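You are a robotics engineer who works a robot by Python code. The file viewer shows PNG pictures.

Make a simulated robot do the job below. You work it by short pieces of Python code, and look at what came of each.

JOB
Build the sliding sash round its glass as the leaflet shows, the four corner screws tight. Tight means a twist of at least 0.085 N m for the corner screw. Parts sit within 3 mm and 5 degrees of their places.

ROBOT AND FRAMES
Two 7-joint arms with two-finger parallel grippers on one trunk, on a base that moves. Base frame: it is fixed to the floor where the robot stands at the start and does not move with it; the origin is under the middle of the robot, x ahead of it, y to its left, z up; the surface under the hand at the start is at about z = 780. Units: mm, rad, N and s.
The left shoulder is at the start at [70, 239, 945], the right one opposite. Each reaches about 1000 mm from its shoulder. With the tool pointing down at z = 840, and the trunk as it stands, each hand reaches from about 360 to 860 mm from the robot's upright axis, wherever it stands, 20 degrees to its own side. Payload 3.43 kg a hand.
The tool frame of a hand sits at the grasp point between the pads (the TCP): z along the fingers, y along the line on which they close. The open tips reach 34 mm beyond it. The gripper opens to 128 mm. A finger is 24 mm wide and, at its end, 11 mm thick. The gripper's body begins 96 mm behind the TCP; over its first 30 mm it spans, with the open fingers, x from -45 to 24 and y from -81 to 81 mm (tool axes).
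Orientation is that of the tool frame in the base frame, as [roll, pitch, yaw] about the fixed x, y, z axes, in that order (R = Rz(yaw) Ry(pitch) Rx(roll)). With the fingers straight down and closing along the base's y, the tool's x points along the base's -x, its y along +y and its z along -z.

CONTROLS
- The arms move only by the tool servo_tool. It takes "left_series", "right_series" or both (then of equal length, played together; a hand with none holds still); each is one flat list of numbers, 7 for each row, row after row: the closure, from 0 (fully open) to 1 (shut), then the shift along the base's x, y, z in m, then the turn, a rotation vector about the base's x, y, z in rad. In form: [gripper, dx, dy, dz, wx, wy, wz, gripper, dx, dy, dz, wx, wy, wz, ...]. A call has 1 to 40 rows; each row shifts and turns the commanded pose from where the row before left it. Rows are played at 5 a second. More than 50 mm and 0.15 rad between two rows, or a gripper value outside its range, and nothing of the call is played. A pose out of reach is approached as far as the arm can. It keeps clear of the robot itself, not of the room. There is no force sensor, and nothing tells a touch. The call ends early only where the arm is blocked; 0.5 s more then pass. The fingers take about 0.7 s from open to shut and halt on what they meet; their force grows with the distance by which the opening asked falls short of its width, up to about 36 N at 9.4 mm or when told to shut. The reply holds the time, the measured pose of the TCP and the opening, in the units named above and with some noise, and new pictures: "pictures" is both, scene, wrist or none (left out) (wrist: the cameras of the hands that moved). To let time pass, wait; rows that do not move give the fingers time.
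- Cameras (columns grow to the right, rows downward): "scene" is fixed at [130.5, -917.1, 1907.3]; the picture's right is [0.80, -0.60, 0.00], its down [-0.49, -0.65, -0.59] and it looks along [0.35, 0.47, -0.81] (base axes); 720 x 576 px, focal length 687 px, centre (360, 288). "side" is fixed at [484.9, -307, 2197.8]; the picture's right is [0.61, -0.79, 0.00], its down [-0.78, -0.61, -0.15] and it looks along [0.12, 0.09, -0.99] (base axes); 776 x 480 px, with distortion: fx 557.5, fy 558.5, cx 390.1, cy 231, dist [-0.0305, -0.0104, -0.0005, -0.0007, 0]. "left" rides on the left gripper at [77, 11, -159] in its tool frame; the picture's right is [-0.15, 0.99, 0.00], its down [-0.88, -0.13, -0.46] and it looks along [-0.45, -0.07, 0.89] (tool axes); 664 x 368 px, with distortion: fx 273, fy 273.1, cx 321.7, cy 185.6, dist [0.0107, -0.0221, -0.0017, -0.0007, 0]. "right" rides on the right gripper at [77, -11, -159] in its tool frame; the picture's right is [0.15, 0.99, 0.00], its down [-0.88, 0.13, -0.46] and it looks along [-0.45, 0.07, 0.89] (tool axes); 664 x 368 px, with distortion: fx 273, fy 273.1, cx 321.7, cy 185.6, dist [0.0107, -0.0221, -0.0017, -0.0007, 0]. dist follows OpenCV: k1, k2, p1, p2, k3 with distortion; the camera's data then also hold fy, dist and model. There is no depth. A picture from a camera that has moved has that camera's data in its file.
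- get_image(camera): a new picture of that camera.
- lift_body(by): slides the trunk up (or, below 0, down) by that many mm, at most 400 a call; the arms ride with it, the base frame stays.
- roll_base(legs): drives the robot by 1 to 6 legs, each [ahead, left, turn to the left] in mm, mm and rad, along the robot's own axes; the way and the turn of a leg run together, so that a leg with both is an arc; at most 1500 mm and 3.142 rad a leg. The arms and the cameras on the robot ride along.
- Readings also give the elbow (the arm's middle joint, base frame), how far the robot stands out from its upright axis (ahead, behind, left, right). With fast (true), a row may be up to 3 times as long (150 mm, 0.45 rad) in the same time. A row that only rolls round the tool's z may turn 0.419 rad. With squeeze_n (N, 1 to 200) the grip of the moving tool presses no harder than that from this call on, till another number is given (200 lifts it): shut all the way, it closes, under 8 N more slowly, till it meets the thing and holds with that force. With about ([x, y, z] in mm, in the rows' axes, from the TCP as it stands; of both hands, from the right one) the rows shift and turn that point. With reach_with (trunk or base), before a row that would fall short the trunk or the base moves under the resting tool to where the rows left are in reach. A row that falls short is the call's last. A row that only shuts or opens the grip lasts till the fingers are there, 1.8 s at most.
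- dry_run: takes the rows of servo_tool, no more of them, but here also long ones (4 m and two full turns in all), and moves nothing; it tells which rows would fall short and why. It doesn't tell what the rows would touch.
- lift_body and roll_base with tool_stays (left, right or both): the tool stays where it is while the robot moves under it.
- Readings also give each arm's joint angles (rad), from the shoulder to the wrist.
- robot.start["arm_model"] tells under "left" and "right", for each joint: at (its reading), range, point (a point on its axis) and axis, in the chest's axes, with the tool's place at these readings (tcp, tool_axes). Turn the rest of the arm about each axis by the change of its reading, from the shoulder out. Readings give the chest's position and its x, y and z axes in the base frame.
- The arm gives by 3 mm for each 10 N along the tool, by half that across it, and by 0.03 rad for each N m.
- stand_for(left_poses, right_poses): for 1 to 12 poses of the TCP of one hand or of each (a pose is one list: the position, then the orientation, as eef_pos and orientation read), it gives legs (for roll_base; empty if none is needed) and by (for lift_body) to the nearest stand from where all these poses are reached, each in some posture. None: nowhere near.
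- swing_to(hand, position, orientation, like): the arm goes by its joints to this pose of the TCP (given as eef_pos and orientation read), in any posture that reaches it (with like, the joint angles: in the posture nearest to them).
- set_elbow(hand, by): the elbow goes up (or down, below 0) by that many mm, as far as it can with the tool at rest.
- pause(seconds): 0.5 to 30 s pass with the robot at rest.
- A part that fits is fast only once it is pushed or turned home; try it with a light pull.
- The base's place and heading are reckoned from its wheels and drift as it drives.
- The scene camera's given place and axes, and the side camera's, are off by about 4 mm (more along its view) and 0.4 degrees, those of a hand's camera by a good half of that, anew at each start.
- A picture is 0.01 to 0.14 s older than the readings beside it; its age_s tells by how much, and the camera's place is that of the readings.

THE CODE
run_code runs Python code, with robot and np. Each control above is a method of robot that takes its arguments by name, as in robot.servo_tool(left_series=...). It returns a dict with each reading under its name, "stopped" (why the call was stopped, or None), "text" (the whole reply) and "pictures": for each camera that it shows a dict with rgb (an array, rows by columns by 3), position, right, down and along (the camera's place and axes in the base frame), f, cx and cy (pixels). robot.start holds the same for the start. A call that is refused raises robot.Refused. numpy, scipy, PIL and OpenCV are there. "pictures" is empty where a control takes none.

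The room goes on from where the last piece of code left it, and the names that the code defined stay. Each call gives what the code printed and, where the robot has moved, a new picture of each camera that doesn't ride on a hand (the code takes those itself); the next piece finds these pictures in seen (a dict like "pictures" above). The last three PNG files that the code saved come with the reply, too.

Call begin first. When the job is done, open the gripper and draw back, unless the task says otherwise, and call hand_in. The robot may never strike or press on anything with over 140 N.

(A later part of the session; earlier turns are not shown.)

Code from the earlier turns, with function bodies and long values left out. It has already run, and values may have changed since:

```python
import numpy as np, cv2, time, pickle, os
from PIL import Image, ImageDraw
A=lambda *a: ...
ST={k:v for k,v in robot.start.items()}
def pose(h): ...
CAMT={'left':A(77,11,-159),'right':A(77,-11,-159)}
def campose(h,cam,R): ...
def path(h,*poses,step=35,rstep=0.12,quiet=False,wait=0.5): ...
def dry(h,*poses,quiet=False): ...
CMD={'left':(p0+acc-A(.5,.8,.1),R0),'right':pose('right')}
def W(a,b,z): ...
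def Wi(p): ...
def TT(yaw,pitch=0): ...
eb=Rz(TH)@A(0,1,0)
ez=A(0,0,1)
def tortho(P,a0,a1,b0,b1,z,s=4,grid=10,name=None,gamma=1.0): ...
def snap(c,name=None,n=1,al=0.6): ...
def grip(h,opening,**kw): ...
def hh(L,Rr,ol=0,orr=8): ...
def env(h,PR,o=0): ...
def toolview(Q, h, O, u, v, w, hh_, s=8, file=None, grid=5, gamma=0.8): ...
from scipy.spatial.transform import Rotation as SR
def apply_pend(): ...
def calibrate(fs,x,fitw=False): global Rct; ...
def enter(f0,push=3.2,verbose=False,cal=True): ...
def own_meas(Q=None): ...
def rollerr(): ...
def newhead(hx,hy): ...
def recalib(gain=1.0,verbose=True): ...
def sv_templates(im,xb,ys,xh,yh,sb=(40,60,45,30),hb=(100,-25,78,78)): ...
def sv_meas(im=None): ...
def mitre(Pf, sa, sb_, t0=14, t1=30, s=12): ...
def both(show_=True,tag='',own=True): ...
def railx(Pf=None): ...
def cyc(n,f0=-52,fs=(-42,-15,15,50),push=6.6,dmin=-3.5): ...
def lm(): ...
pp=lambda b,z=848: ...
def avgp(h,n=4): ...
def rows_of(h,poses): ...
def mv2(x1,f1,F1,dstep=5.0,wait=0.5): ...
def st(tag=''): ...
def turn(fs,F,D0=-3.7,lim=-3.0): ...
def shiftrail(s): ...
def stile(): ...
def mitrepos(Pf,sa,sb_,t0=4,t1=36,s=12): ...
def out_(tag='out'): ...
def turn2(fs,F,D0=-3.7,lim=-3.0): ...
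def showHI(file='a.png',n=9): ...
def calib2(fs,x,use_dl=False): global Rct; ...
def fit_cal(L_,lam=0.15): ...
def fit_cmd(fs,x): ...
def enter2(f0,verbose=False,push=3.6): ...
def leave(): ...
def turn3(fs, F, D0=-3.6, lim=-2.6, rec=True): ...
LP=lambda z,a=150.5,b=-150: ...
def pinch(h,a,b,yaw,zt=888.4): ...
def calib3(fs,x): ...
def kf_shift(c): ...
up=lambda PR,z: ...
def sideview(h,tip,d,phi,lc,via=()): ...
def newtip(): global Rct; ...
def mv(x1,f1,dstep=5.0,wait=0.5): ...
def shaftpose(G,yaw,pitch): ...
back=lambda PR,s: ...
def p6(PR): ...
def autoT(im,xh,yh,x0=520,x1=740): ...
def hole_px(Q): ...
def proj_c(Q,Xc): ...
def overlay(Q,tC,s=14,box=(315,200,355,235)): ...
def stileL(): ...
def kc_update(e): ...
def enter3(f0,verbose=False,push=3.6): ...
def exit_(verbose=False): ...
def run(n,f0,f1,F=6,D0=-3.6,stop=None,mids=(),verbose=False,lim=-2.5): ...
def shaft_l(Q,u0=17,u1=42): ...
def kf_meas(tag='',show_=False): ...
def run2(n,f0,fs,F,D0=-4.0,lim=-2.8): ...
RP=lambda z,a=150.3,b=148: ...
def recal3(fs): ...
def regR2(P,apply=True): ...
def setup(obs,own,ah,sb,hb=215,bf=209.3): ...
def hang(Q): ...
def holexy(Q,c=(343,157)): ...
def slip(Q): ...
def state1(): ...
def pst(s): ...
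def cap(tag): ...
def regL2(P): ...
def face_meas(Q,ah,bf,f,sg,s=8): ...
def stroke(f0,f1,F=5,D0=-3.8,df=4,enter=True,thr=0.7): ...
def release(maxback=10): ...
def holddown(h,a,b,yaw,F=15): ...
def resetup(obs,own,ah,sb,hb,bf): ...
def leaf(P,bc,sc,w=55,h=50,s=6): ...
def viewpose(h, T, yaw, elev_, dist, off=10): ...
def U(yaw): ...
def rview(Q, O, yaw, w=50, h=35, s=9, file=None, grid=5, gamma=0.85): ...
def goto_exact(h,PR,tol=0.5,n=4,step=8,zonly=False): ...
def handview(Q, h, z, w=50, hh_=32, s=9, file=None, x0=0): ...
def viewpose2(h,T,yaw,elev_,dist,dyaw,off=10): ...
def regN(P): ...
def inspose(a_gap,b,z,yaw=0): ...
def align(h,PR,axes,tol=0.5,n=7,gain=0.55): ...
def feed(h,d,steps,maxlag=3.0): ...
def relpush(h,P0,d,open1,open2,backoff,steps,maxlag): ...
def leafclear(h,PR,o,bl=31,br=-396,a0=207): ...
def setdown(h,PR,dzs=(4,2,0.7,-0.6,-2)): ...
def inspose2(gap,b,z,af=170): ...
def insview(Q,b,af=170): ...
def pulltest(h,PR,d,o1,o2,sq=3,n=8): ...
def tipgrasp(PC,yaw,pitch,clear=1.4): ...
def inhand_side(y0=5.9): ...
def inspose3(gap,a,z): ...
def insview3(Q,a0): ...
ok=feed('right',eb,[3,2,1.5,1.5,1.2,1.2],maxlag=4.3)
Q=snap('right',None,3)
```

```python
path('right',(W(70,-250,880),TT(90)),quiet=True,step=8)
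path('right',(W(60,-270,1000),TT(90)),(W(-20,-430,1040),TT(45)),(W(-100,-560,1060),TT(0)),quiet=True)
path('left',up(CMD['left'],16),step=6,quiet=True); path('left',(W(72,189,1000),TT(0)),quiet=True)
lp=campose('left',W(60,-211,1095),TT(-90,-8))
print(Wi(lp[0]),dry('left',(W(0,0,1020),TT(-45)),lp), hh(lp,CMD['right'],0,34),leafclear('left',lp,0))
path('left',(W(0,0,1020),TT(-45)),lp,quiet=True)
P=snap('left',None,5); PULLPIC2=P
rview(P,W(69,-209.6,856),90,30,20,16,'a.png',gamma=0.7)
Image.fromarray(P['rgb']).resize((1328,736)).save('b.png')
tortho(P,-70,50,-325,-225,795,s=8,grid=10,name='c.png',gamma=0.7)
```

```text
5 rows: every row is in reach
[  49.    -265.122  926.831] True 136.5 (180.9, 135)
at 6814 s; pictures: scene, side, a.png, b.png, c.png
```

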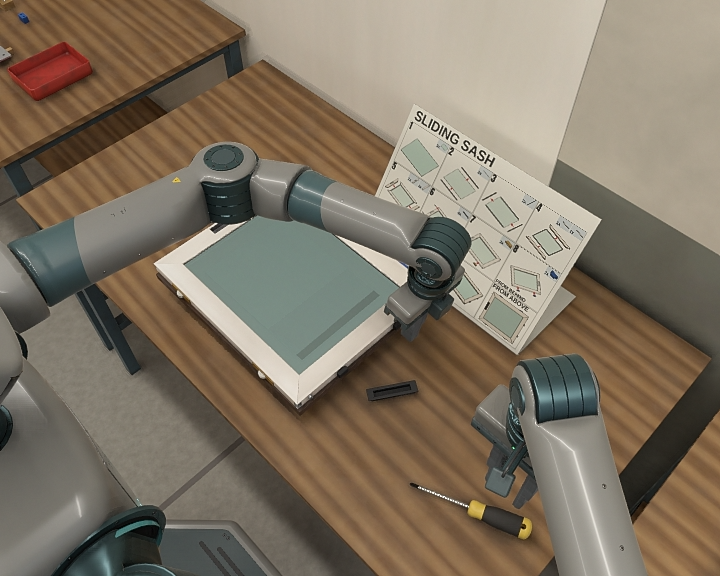

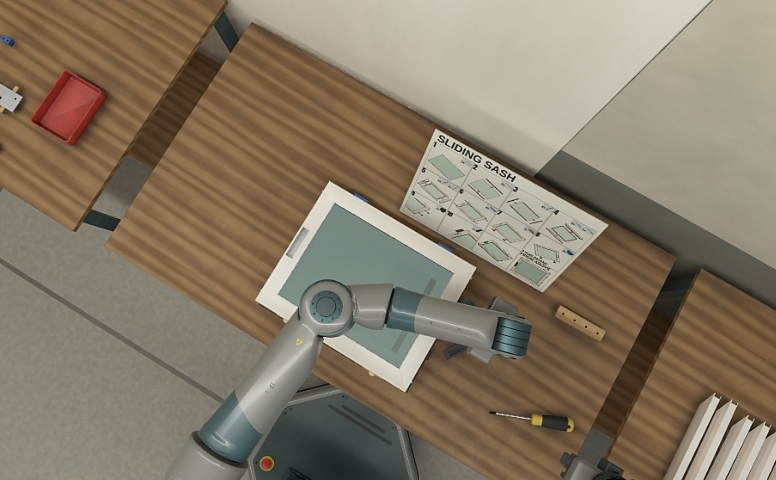

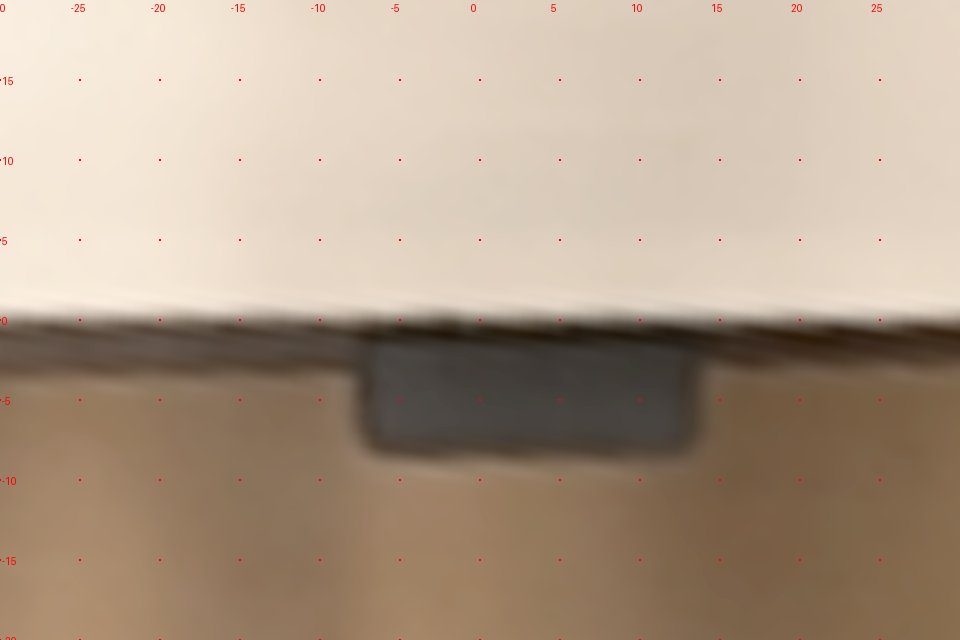

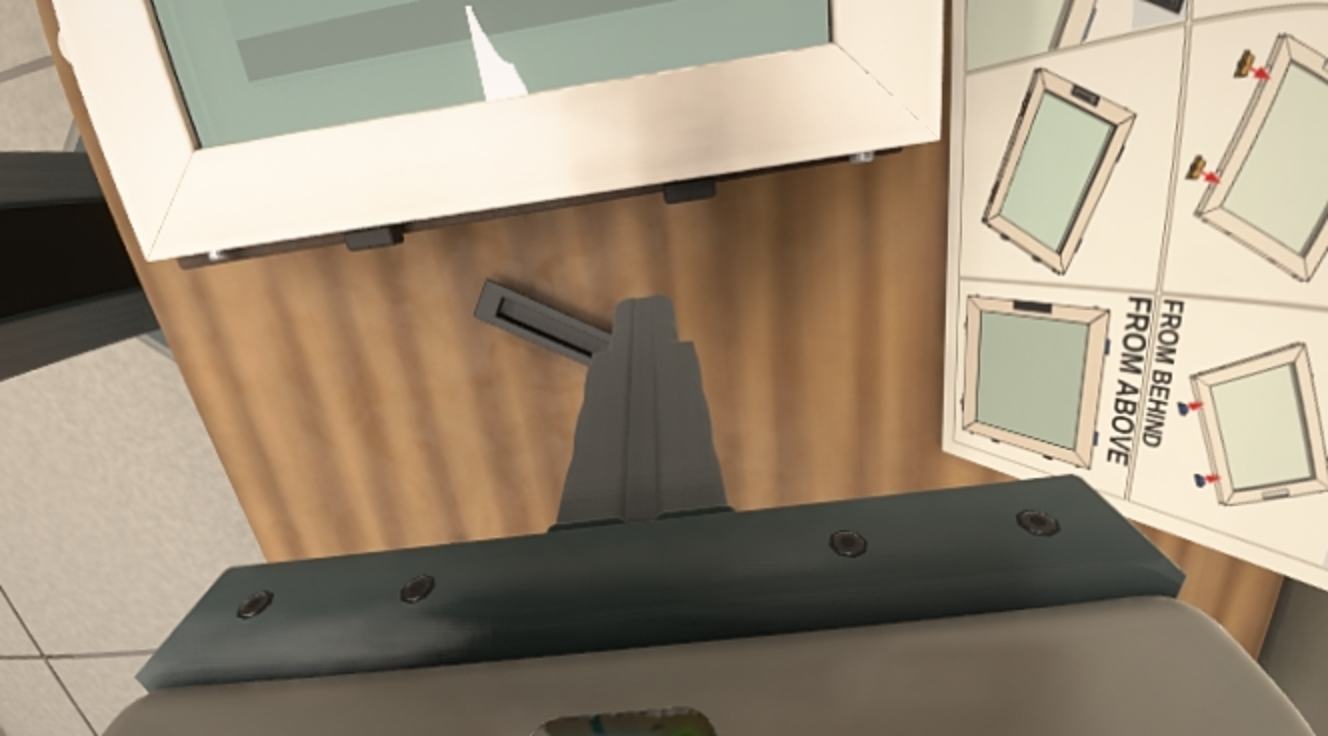

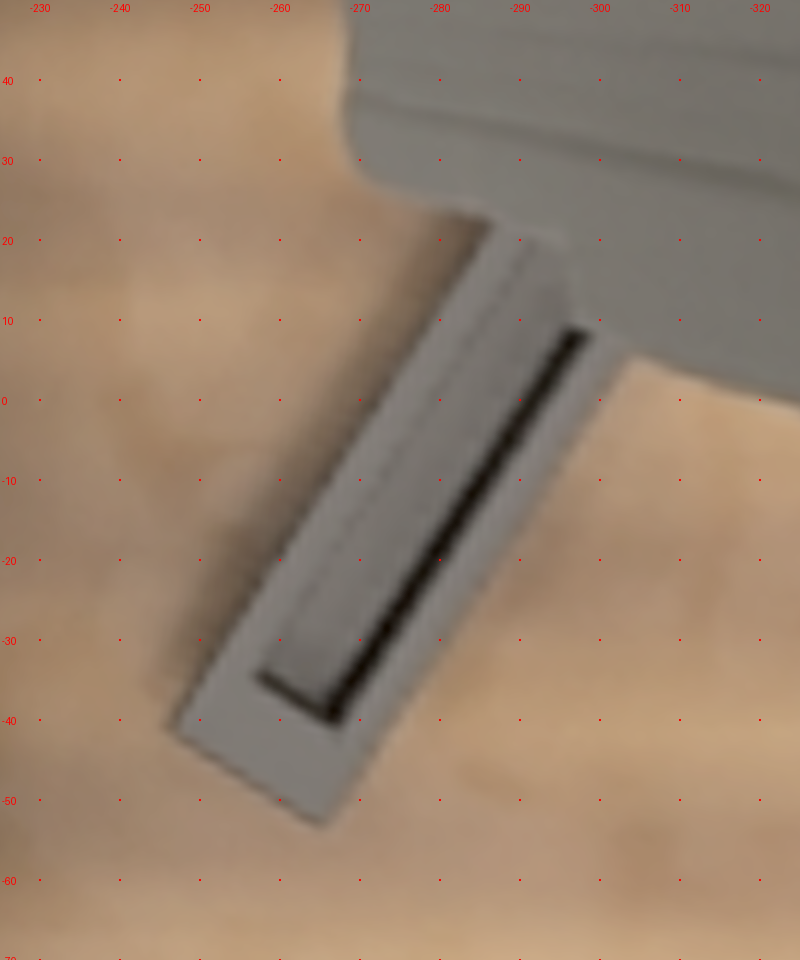

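```python
PC=W(-11,-280,788)
lp=viewpose('left',PC,-33,38,235,off=-14)
print(Wi(lp[0]),env('left',lp),hh(lp,CMD['right'],0,34),dry('left',(W(-40,-240,1000),TT(-60)),up(lp,60),lp))
print(Wi(lp[0]+lp[1]@CAMT['left']))
```

```text
7 rows: every row is in reach
[ -24.212 -284.536  938.352] {'table': 119, 'sash': 41, 'block': 235, 'leaf': 240} 207.9 True
[-166.307 -179.142  932.68 ]
at 6814 s; pictures: scene, side
```

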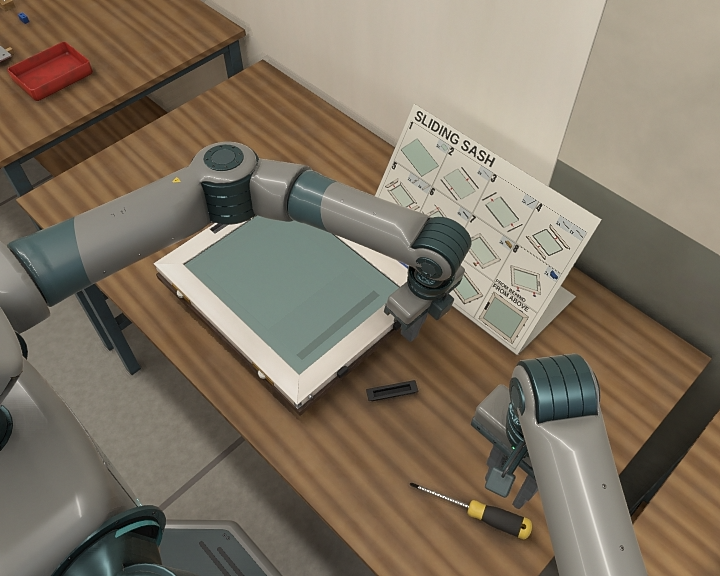

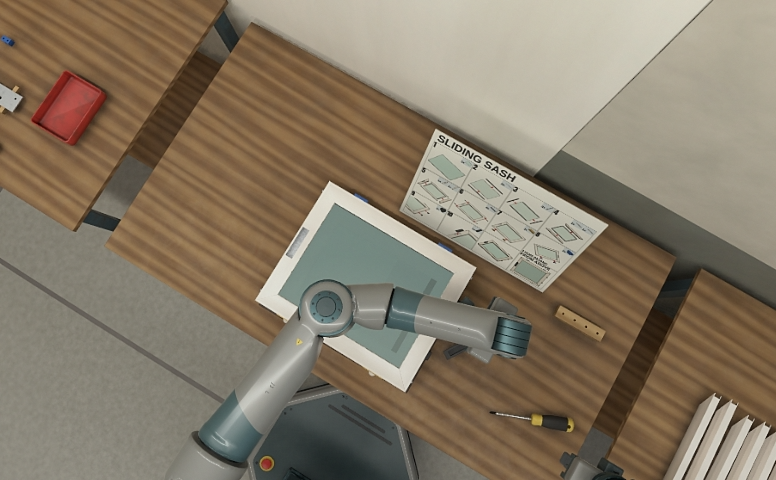

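```python
grip('left',42)
pg=(W(-11,-280,890),TT(-33))
print(dry('left',(W(0,-270,960),TT(-60)),pg),env('left',pg,42))
path('left',(W(0,-270,960),TT(-60)),pg,quiet=True)
P3=snap('left',None,5)
ims=[]
for z in (788,791,794):
    ims.append(np.vstack([np.array(rview(p,W(-11,-280,z),-33,22,55,5,gamma=0.7,grid=10)) for p in (P3,PULLPIC2)]))
Image.fromarray(np.hstack(ims)).save('a.png')
Image.fromarray(P3['rgb']).resize((1328,736)).save('b.png')
```

```text
left opening 42.1
4 rows: every row is in reach
True {'table': 76, 'sash': 35, 'block': 226, 'leaf': 200}
at 6819 s; pictures: scene, side, a.png, b.png
```

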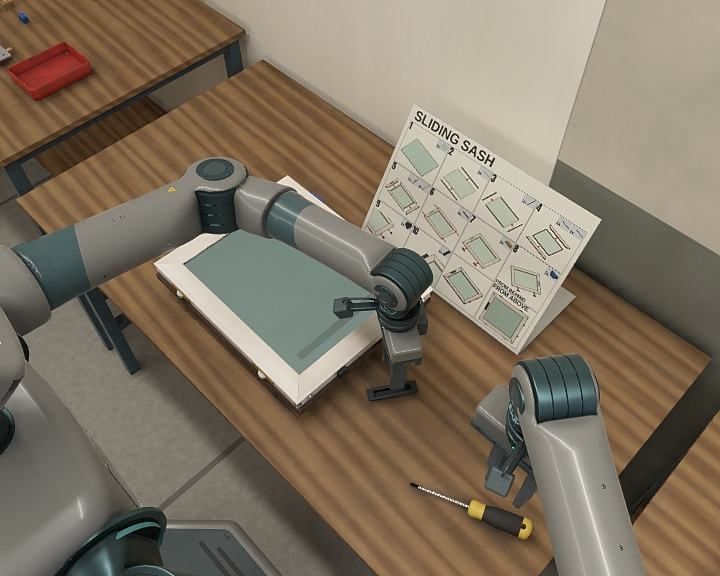

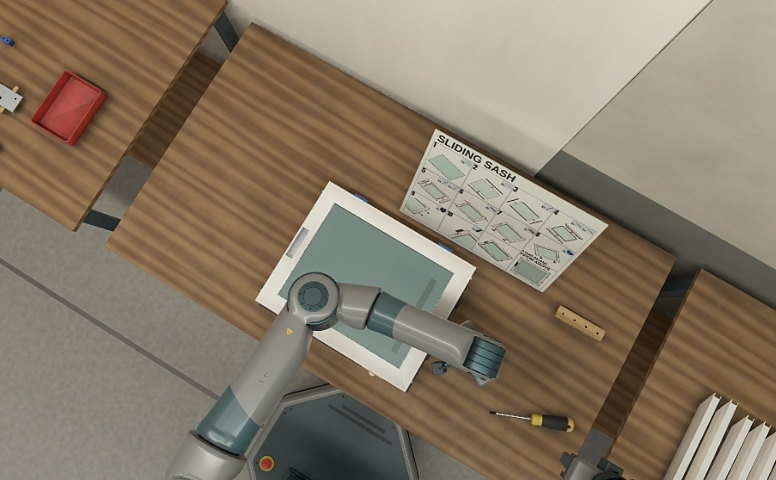

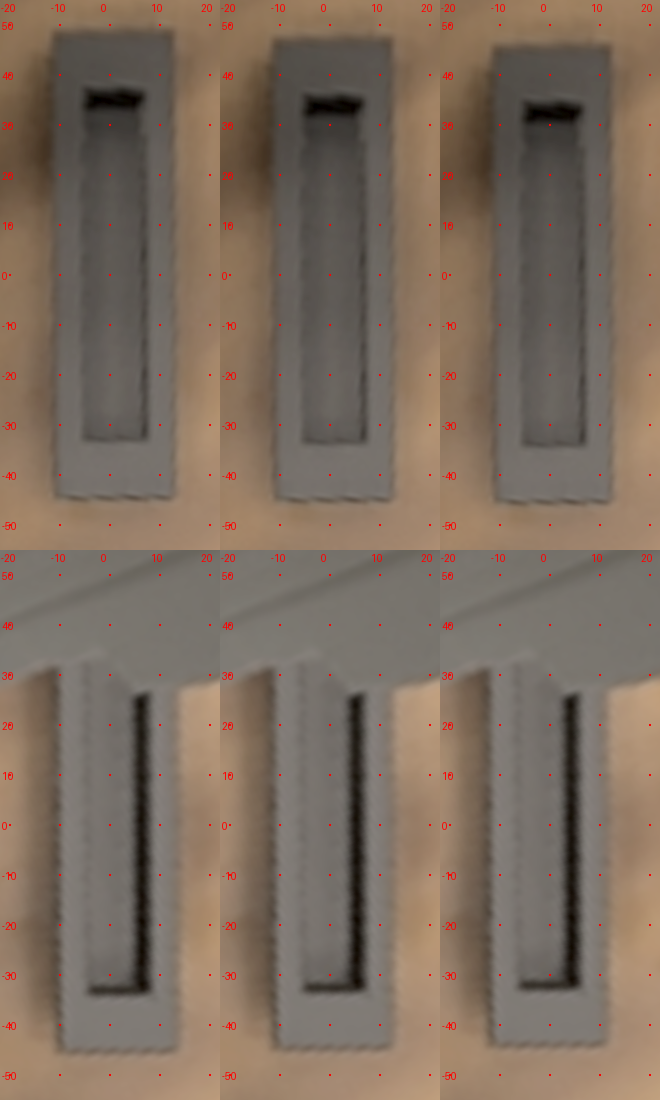

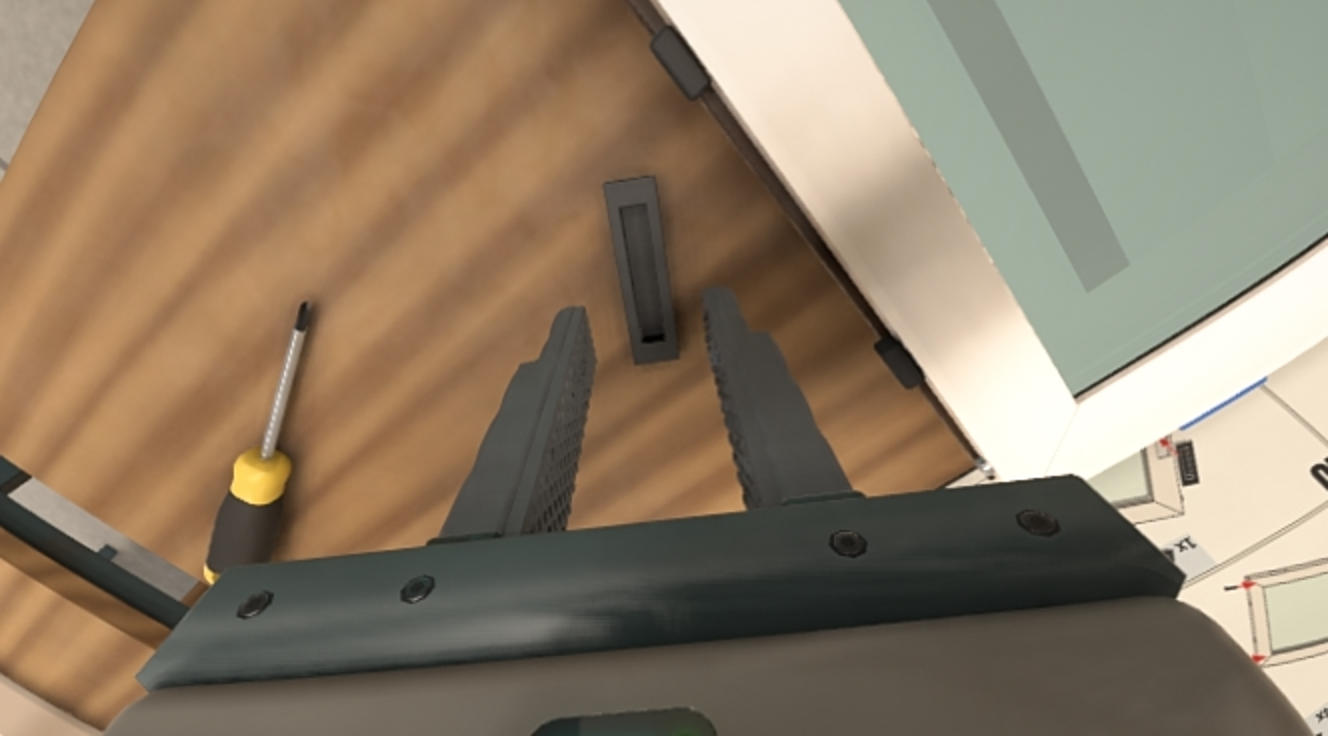

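```python
yP=-33; PC=W(-11,-280,0)+1.2*U(yP)+0.7*np.cross(U(yP),ez)
gp=(PC+ez*819.8,TT(yP))
print(env('left',gp,42))
path('left',up(gp,18),quiet=True,step=15)
align('left',up(gp,14),[0,1],tol=0.6,n=4)
P=snap('left',None,4); rview(P,PC+ez*791,yP,40,55,8,'a.png',gamma=0.7)
```

```text
{'table': 6, 'sash': 24, 'block': 210, 'leaf': 163}
left at [ -10.46 -281.04  834.6 ] err [-0.09  0.2   0.8 ] 2
at 6827 s; pictures: scene, side, a.png
```

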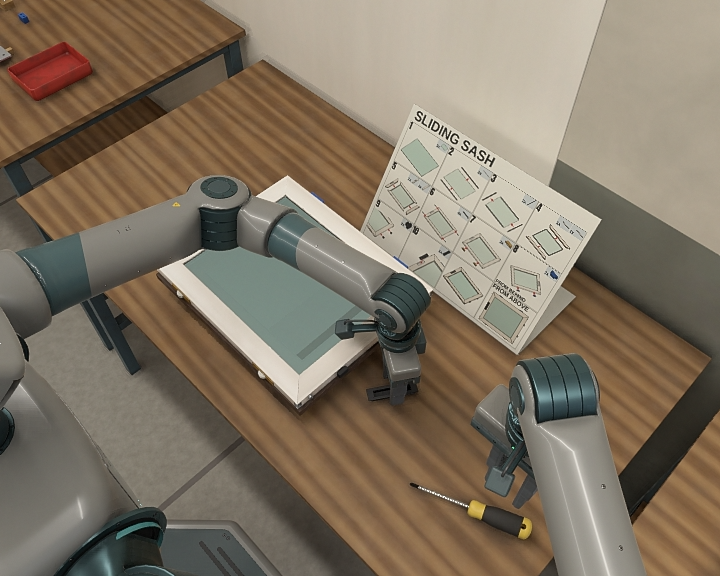

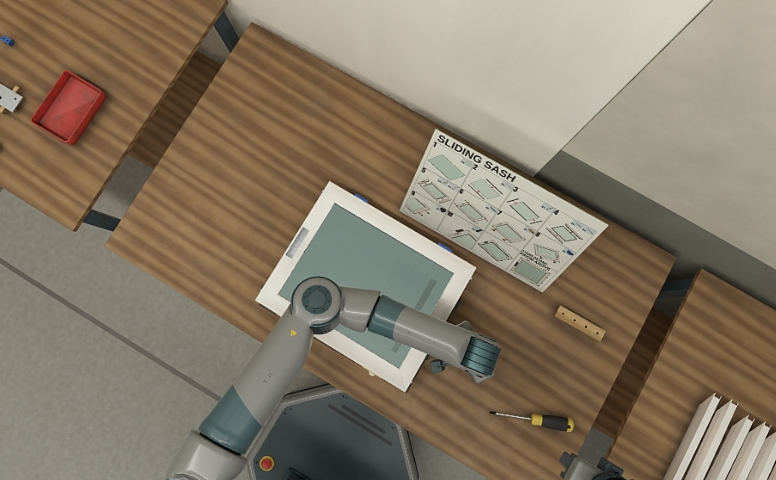

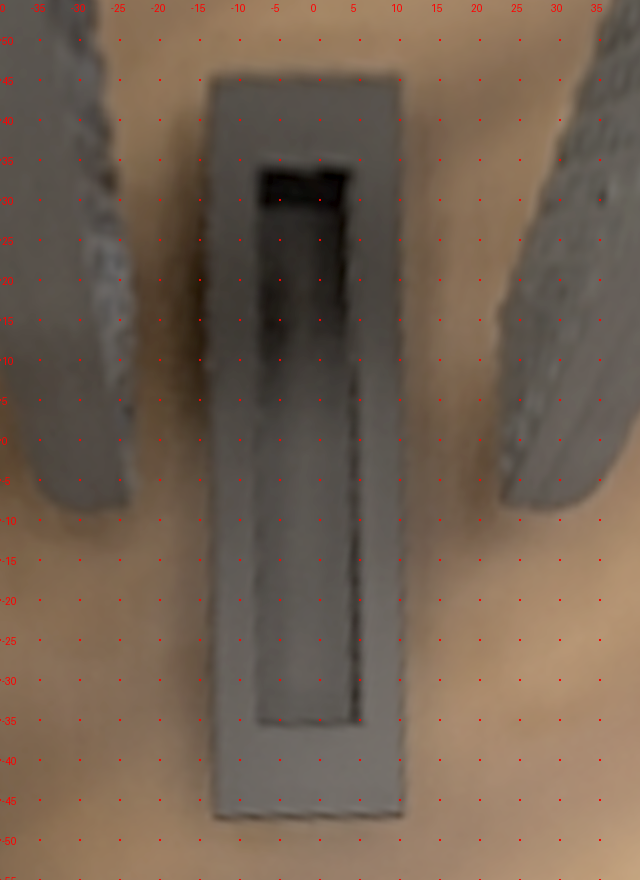

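```python
PC=PC-0.6*U(yP)-1.1*np.cross(U(yP),ez); gp=(PC+ez*819.8,TT(yP))
p=align('left',gp,[0,1,2],tol=0.55,n=5); GZP=p[2]
grip('left',29); grip('left',0,squeeze_n=6); print(avgp('left',2)); grip('left',0,squeeze_n=25); print(avgp('left',2))
path('left',up(CMD['left'],15),quiet=True,step=6); path('left',up(gp,130),quiet=True)
P=snap('left',None,5); INH=P
toolview(P,'left',A(0,0,29),A(0,-1,0),A(-1,0,0),30,55,s=8,file='a.png',grid=5,gamma=0.7); print(ST['left_opening'])
```

```text
left at [ -10.45 -279.84  818.9 ] err [-0.17  0.15 -0.9 ] 4
left opening 29.5
left opening 23.4
[ -10.15 -279.36  820.7 ]
left opening 23.2
[  -9.91 -279.49  820.6 ]
23.2
at 6848 s; pictures: scene, side, a.png
```

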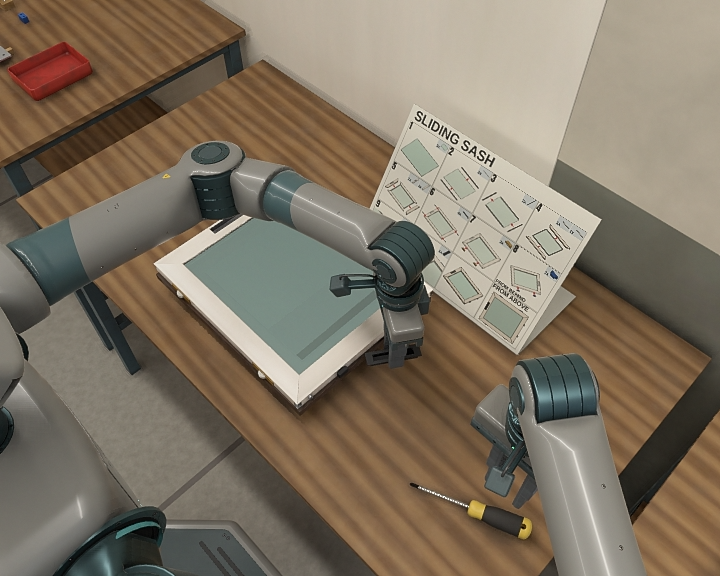

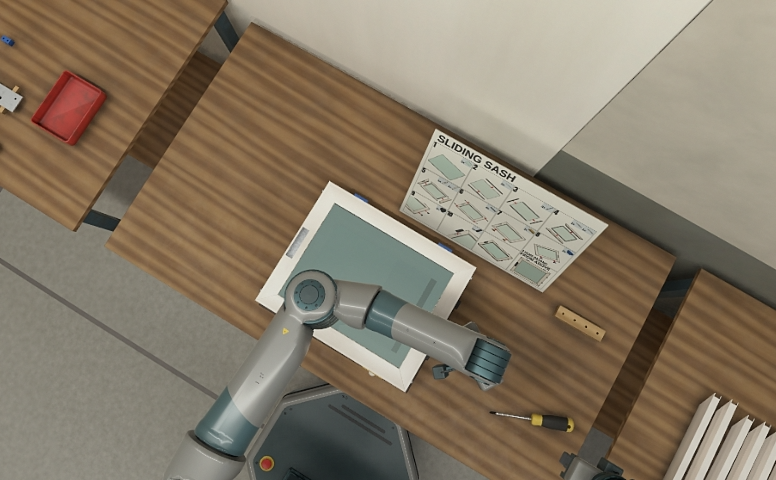

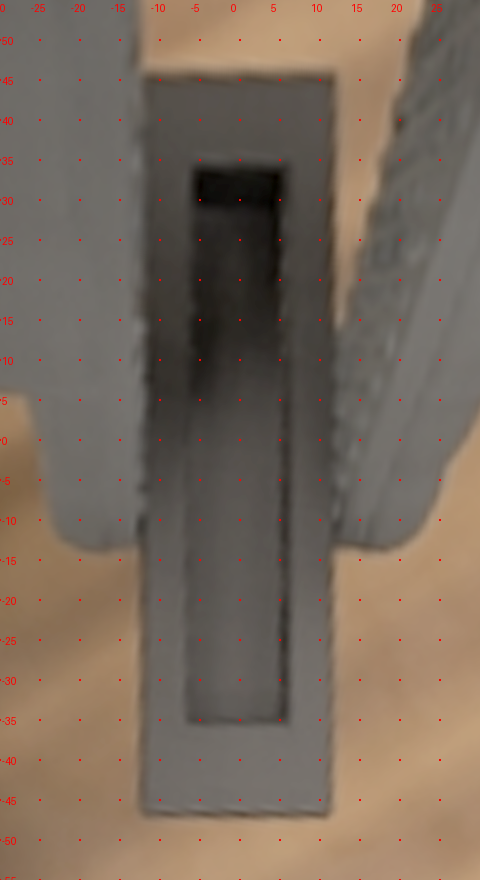

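```python
lpz=(W(-40,-200,1050),TT(0)); T=W(-40,-200,1018)
path('left',(W(-30,-150,1040),TT(0)),quiet=True)
for dy in (-35,-20,0,20,35):
    rc=viewpose2('right',T,90,0,215,dy,off=20); print(dy,Wi(rc[0]).round(),hh(lpz,rc,23,34),env('right',rc,34),dry('right',(W(-60,-470,1060),TT(45,45)),rc))
```

```text
5 rows: every row is in reach
-35 [  52. -265. 1036.] 29.4 {'table': 205, 'sash': 155, 'block': 239, 'leaf': 218} True
5 rows: every row is in reach
-20 [  10. -246. 1036.] 0.0 {'table': 205, 'sash': 155, 'block': 238, 'leaf': 256} True
6 rows: every row is in reach
0 [ -51. -239. 1036.] 0.0 {'table': 205, 'sash': 155, 'block': 240, 'leaf': 279} True
7 rows: every row is in reach
20 [-110. -254. 1036.] 18.2 {'table': 205, 'sash': 155, 'block': 242, 'leaf': 290} True
7 rows: every row is in reach
35 [-150. -277. 1036.] 36.0 {'table': 205, 'sash': 157, 'block': 238, 'leaf': 295} True
at 6850 s; pictures: scene, side
```

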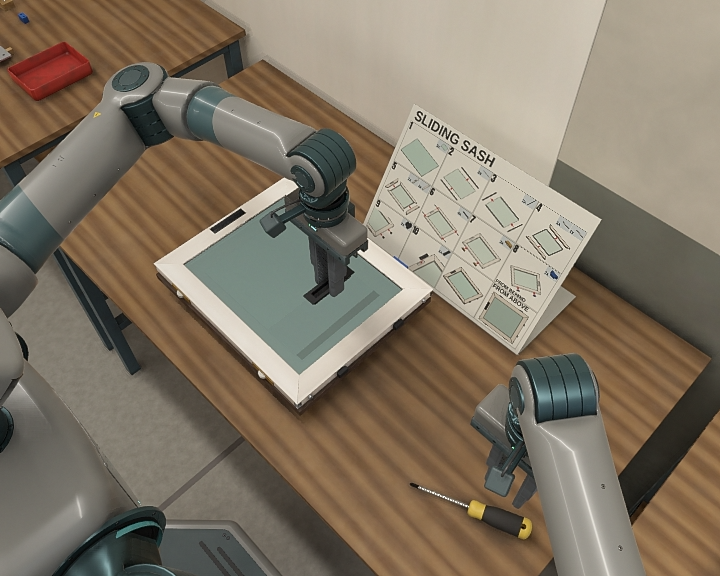

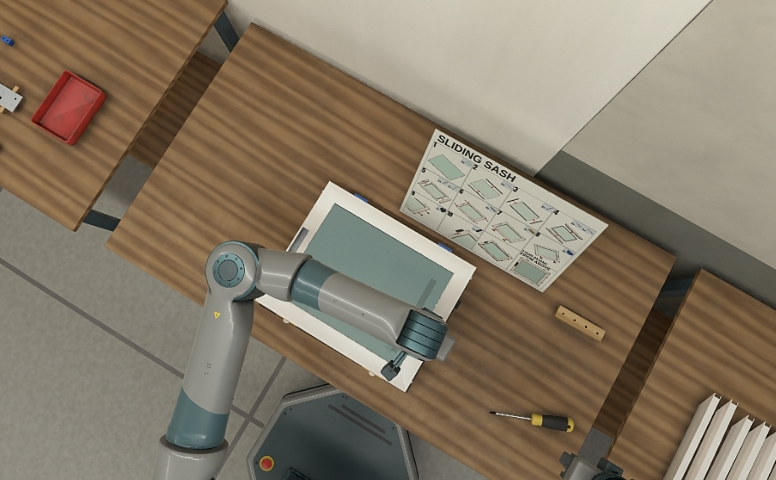

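```python
rc=viewpose2('right',T,90,0,265,-15,off=8); print(Wi(rc[0]).round(),hh(lpz,rc,23,34),env('right',rc,34),dry('right',(W(-60,-470,1060),TT(45,45)),rc))
if hh(lpz,rc,23,34)>25:
    path('right',(W(-60,-470,1060),TT(45,45)),rc,quiet=True)
    path('left',lpz,quiet=True,step=15)
    Q=snap('right',None,6)
    toolview(Q,'left',A(0,-12,32),A(-1,0,0),A(0,0,-1),56,16,s=10,file='a.png',grid=5,gamma=0.7)
    Image.fromarray(Q['rgb']).resize((1328,736)).save('b.png')
```

```text
6 rows: every row is in reach
[  -7. -300. 1072.] 22.9 {'table': 207, 'sash': 203, 'block': 238, 'leaf': 290} True
at 6850 s; pictures: scene, side
```

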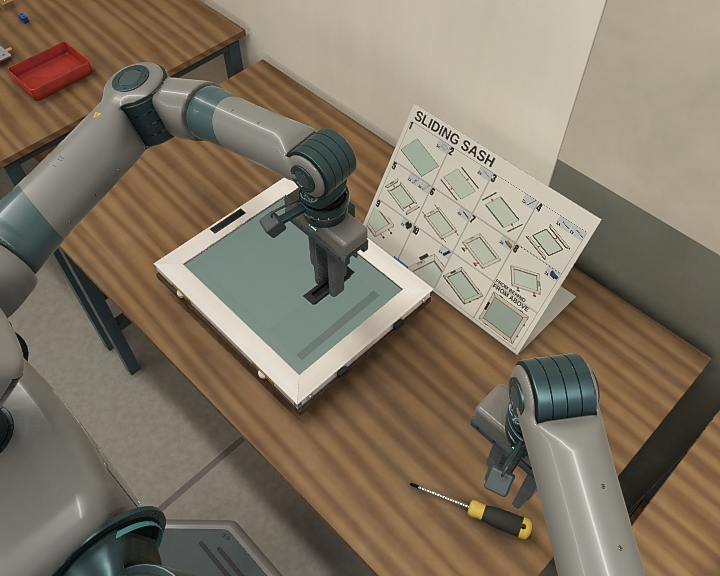

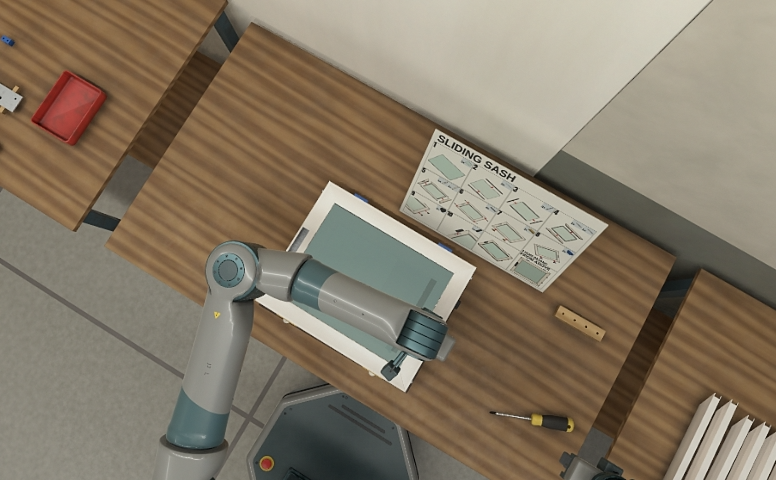

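```python
rc=viewpose2('right',T,90,0,280,-15,off=10); c_=hh(lpz,rc,23,34); print(Wi(rc[0]).round(),c_)
if c_>25:
    path('right',(W(-60,-480,1060),TT(45,45)),rc,quiet=True)
    path('left',lpz,quiet=True,step=15)
    Q=snap('right',None,6)
    toolview(Q,'left',A(0,-12,32),A(-1,0,0),A(0,0,-1),56,16,s=10,file='a.png',grid=5,gamma=0.7)
    Image.fromarray(Q['rgb']).resize((1328,736)).save('b.png')
```

```text
[  -7. -313. 1066.] 36.0
at 6857 s; pictures: scene, side, a.png, b.png
```

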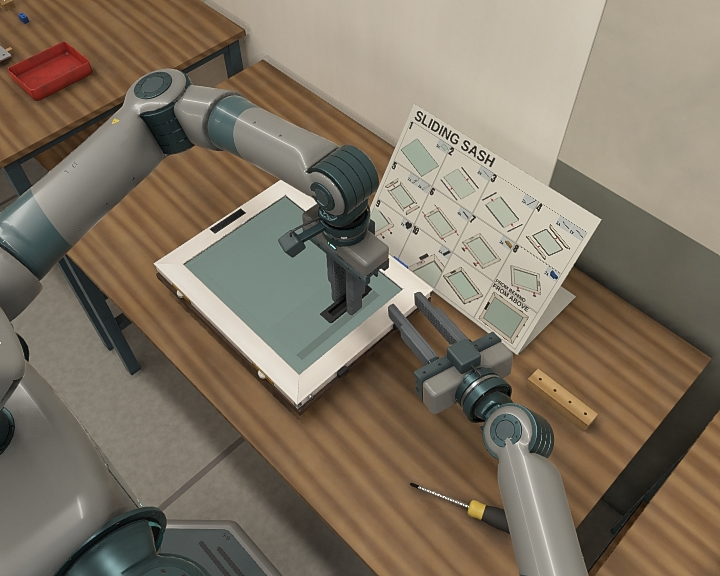

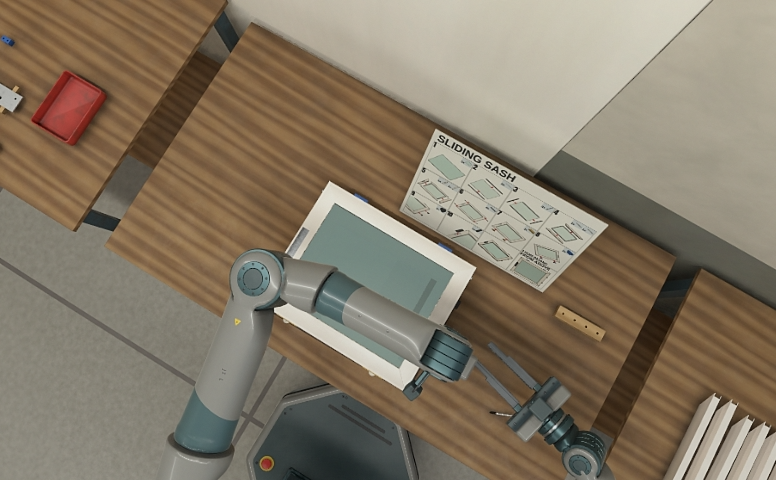

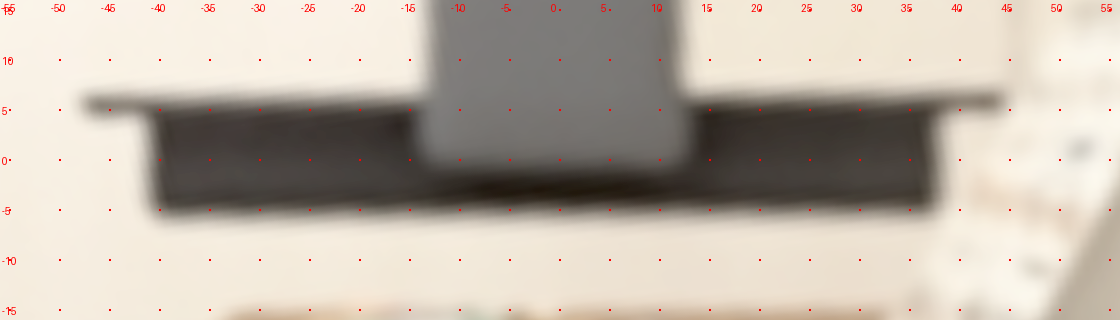

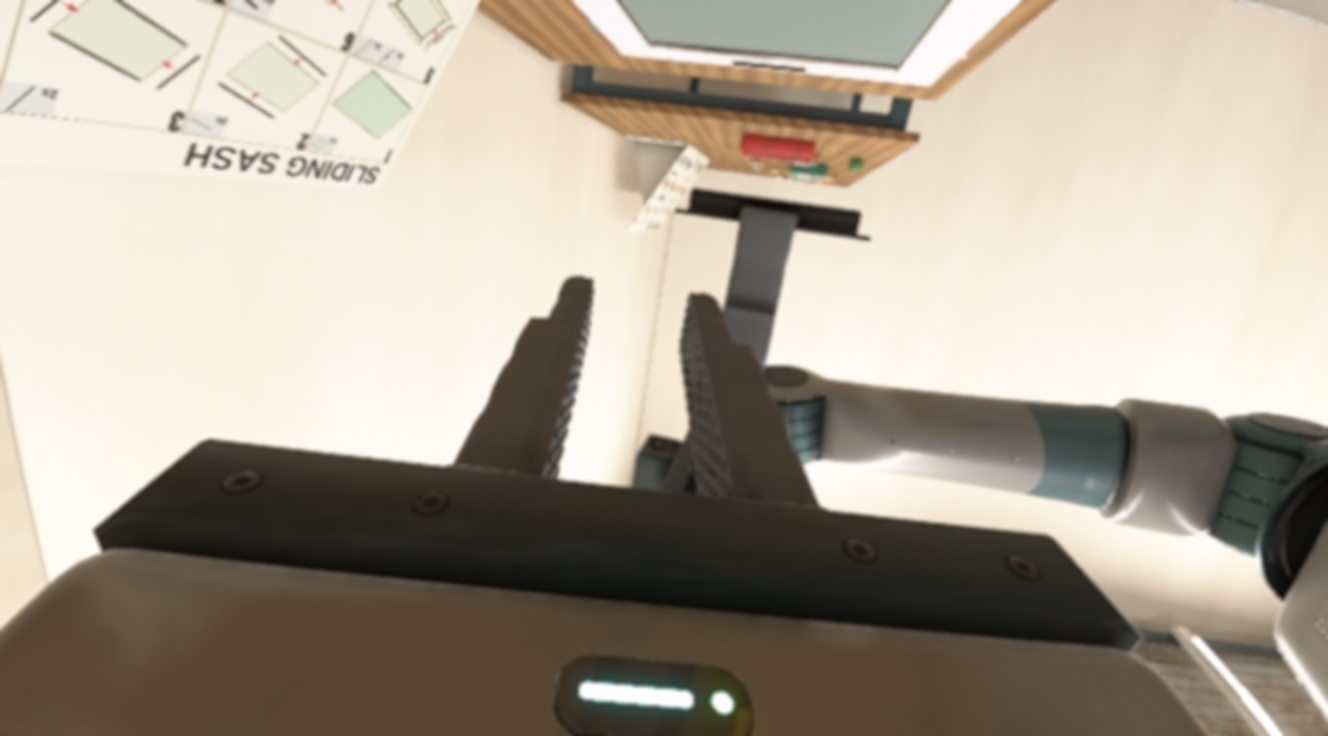

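```python
path('left',(W(-30,-100,1040),TT(0)),quiet=True)
path('right',(W(-60,-480,1060),TT(45,45)),(W(-100,-480,1060),TT(0)),quiet=True)
hp=(W(100,196,912),TT(0)); print(dry('left',up(hp,70),hp))
path('left',up(hp,70),quiet=True); path('left',hp,quiet=True,step=15)
P=snap('left',None,5)
rview(P,W(0,196,858.2),0,30,55,8,'a.png',gamma=0.9); print(avgp('left',2))
Image.fromarray(P['rgb']).resize((1328,736)).save('b.png')
```

```text
4 rows: every row is in reach
True
[ 99.49 196.53 909.5 ]
at 6870 s; pictures: scene, side, a.png, b.png
```

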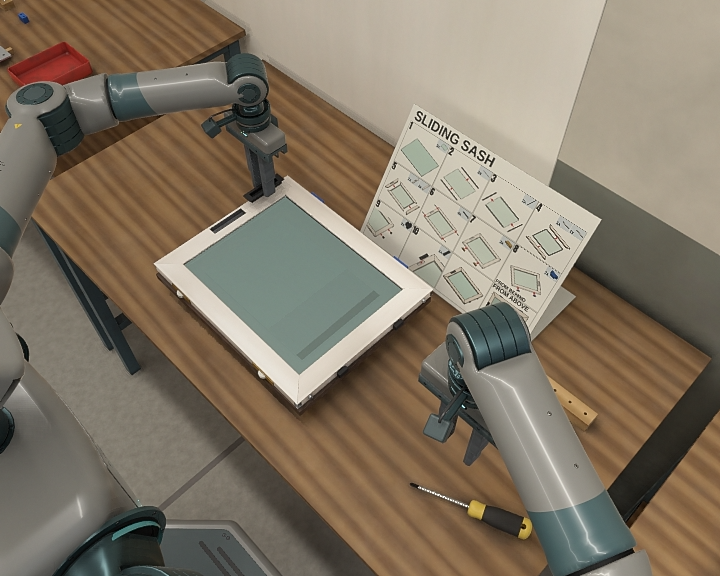

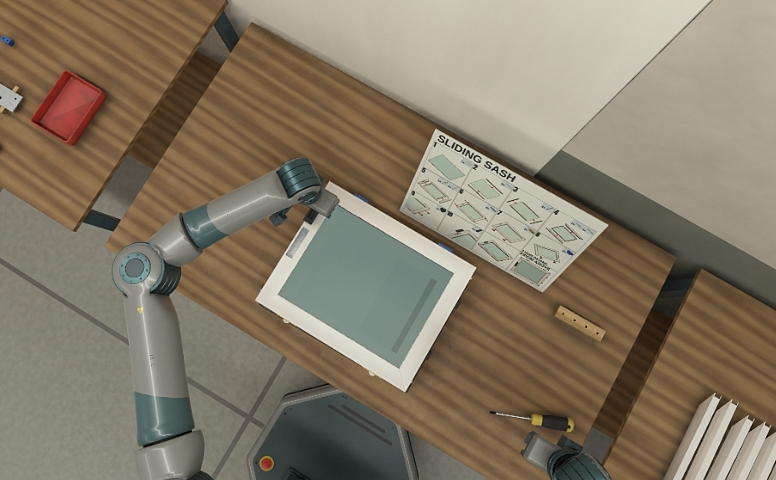

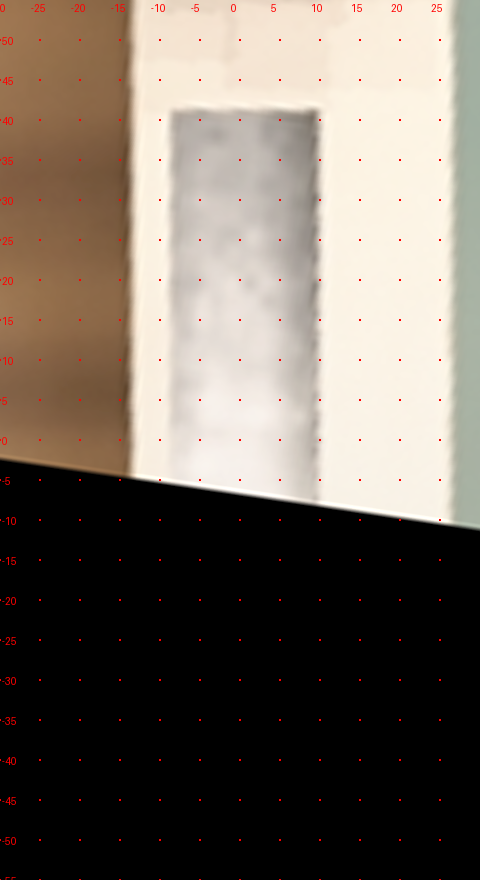

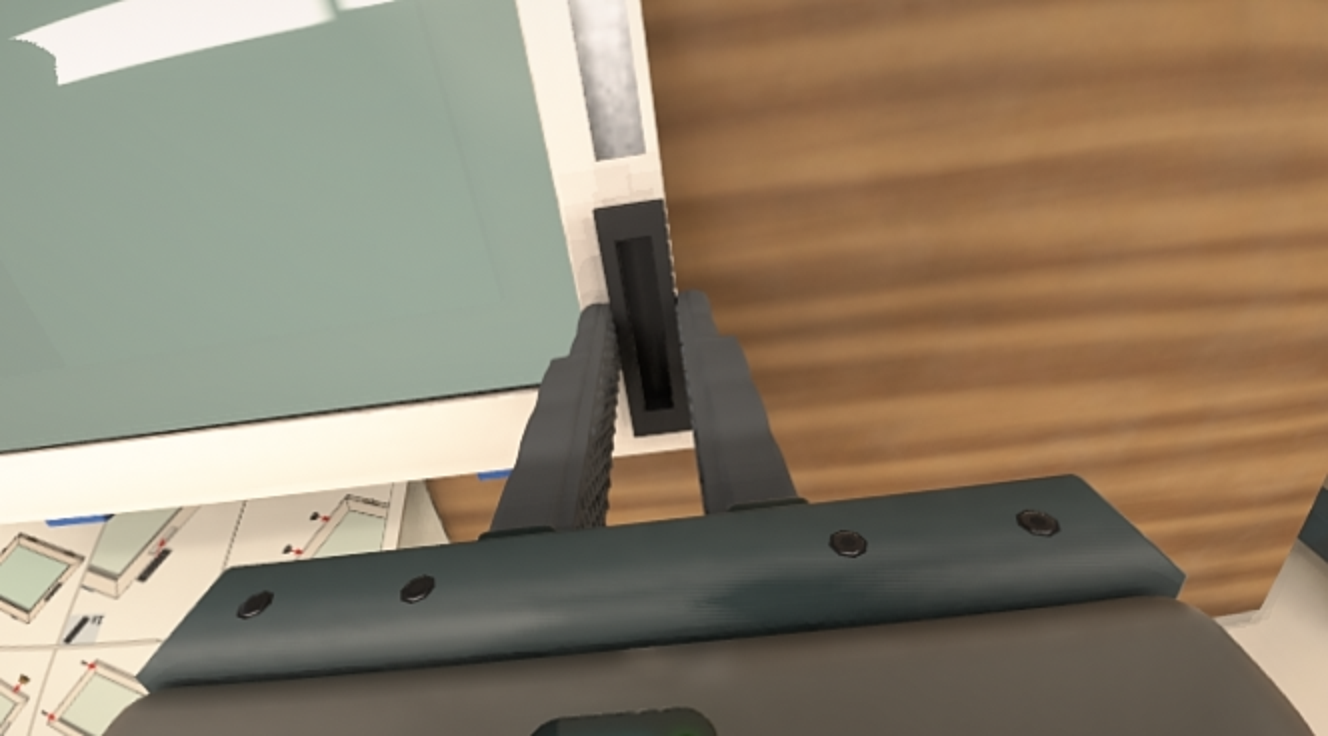

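```python
align('left',(W(24,195.4,903),TT(0)),[1,2],tol=0.6,n=4)
P=snap('left',None,5)
zt=avgp('left',2); print(zt)
a=np.array(rview(P,W(-25,195.4,858.2),0,24,30,12,gamma=0.8)); b=np.array(rview(P,W(-25,195.4,zt[2]-26.4),0,24,30,12,gamma=0.8))
Image.fromarray(np.hstack([a,b])).save('a.png')
rview(P,W(0,195.4,858.2),0,30,90,6,'b.png',gamma=0.8)
print(SR.from_matrix(pose('left')[1]@TT(0).T).as_rotvec()*57.3)
```

```text
left at [ 24.07 196.   902.9 ] err [ 0.07  0.6  -0.1 ] 3
[ 24.07 196.   902.9 ]
[-0.091 -0.008  0.039]
at 6880 s; pictures: scene, side, a.png, b.png
```

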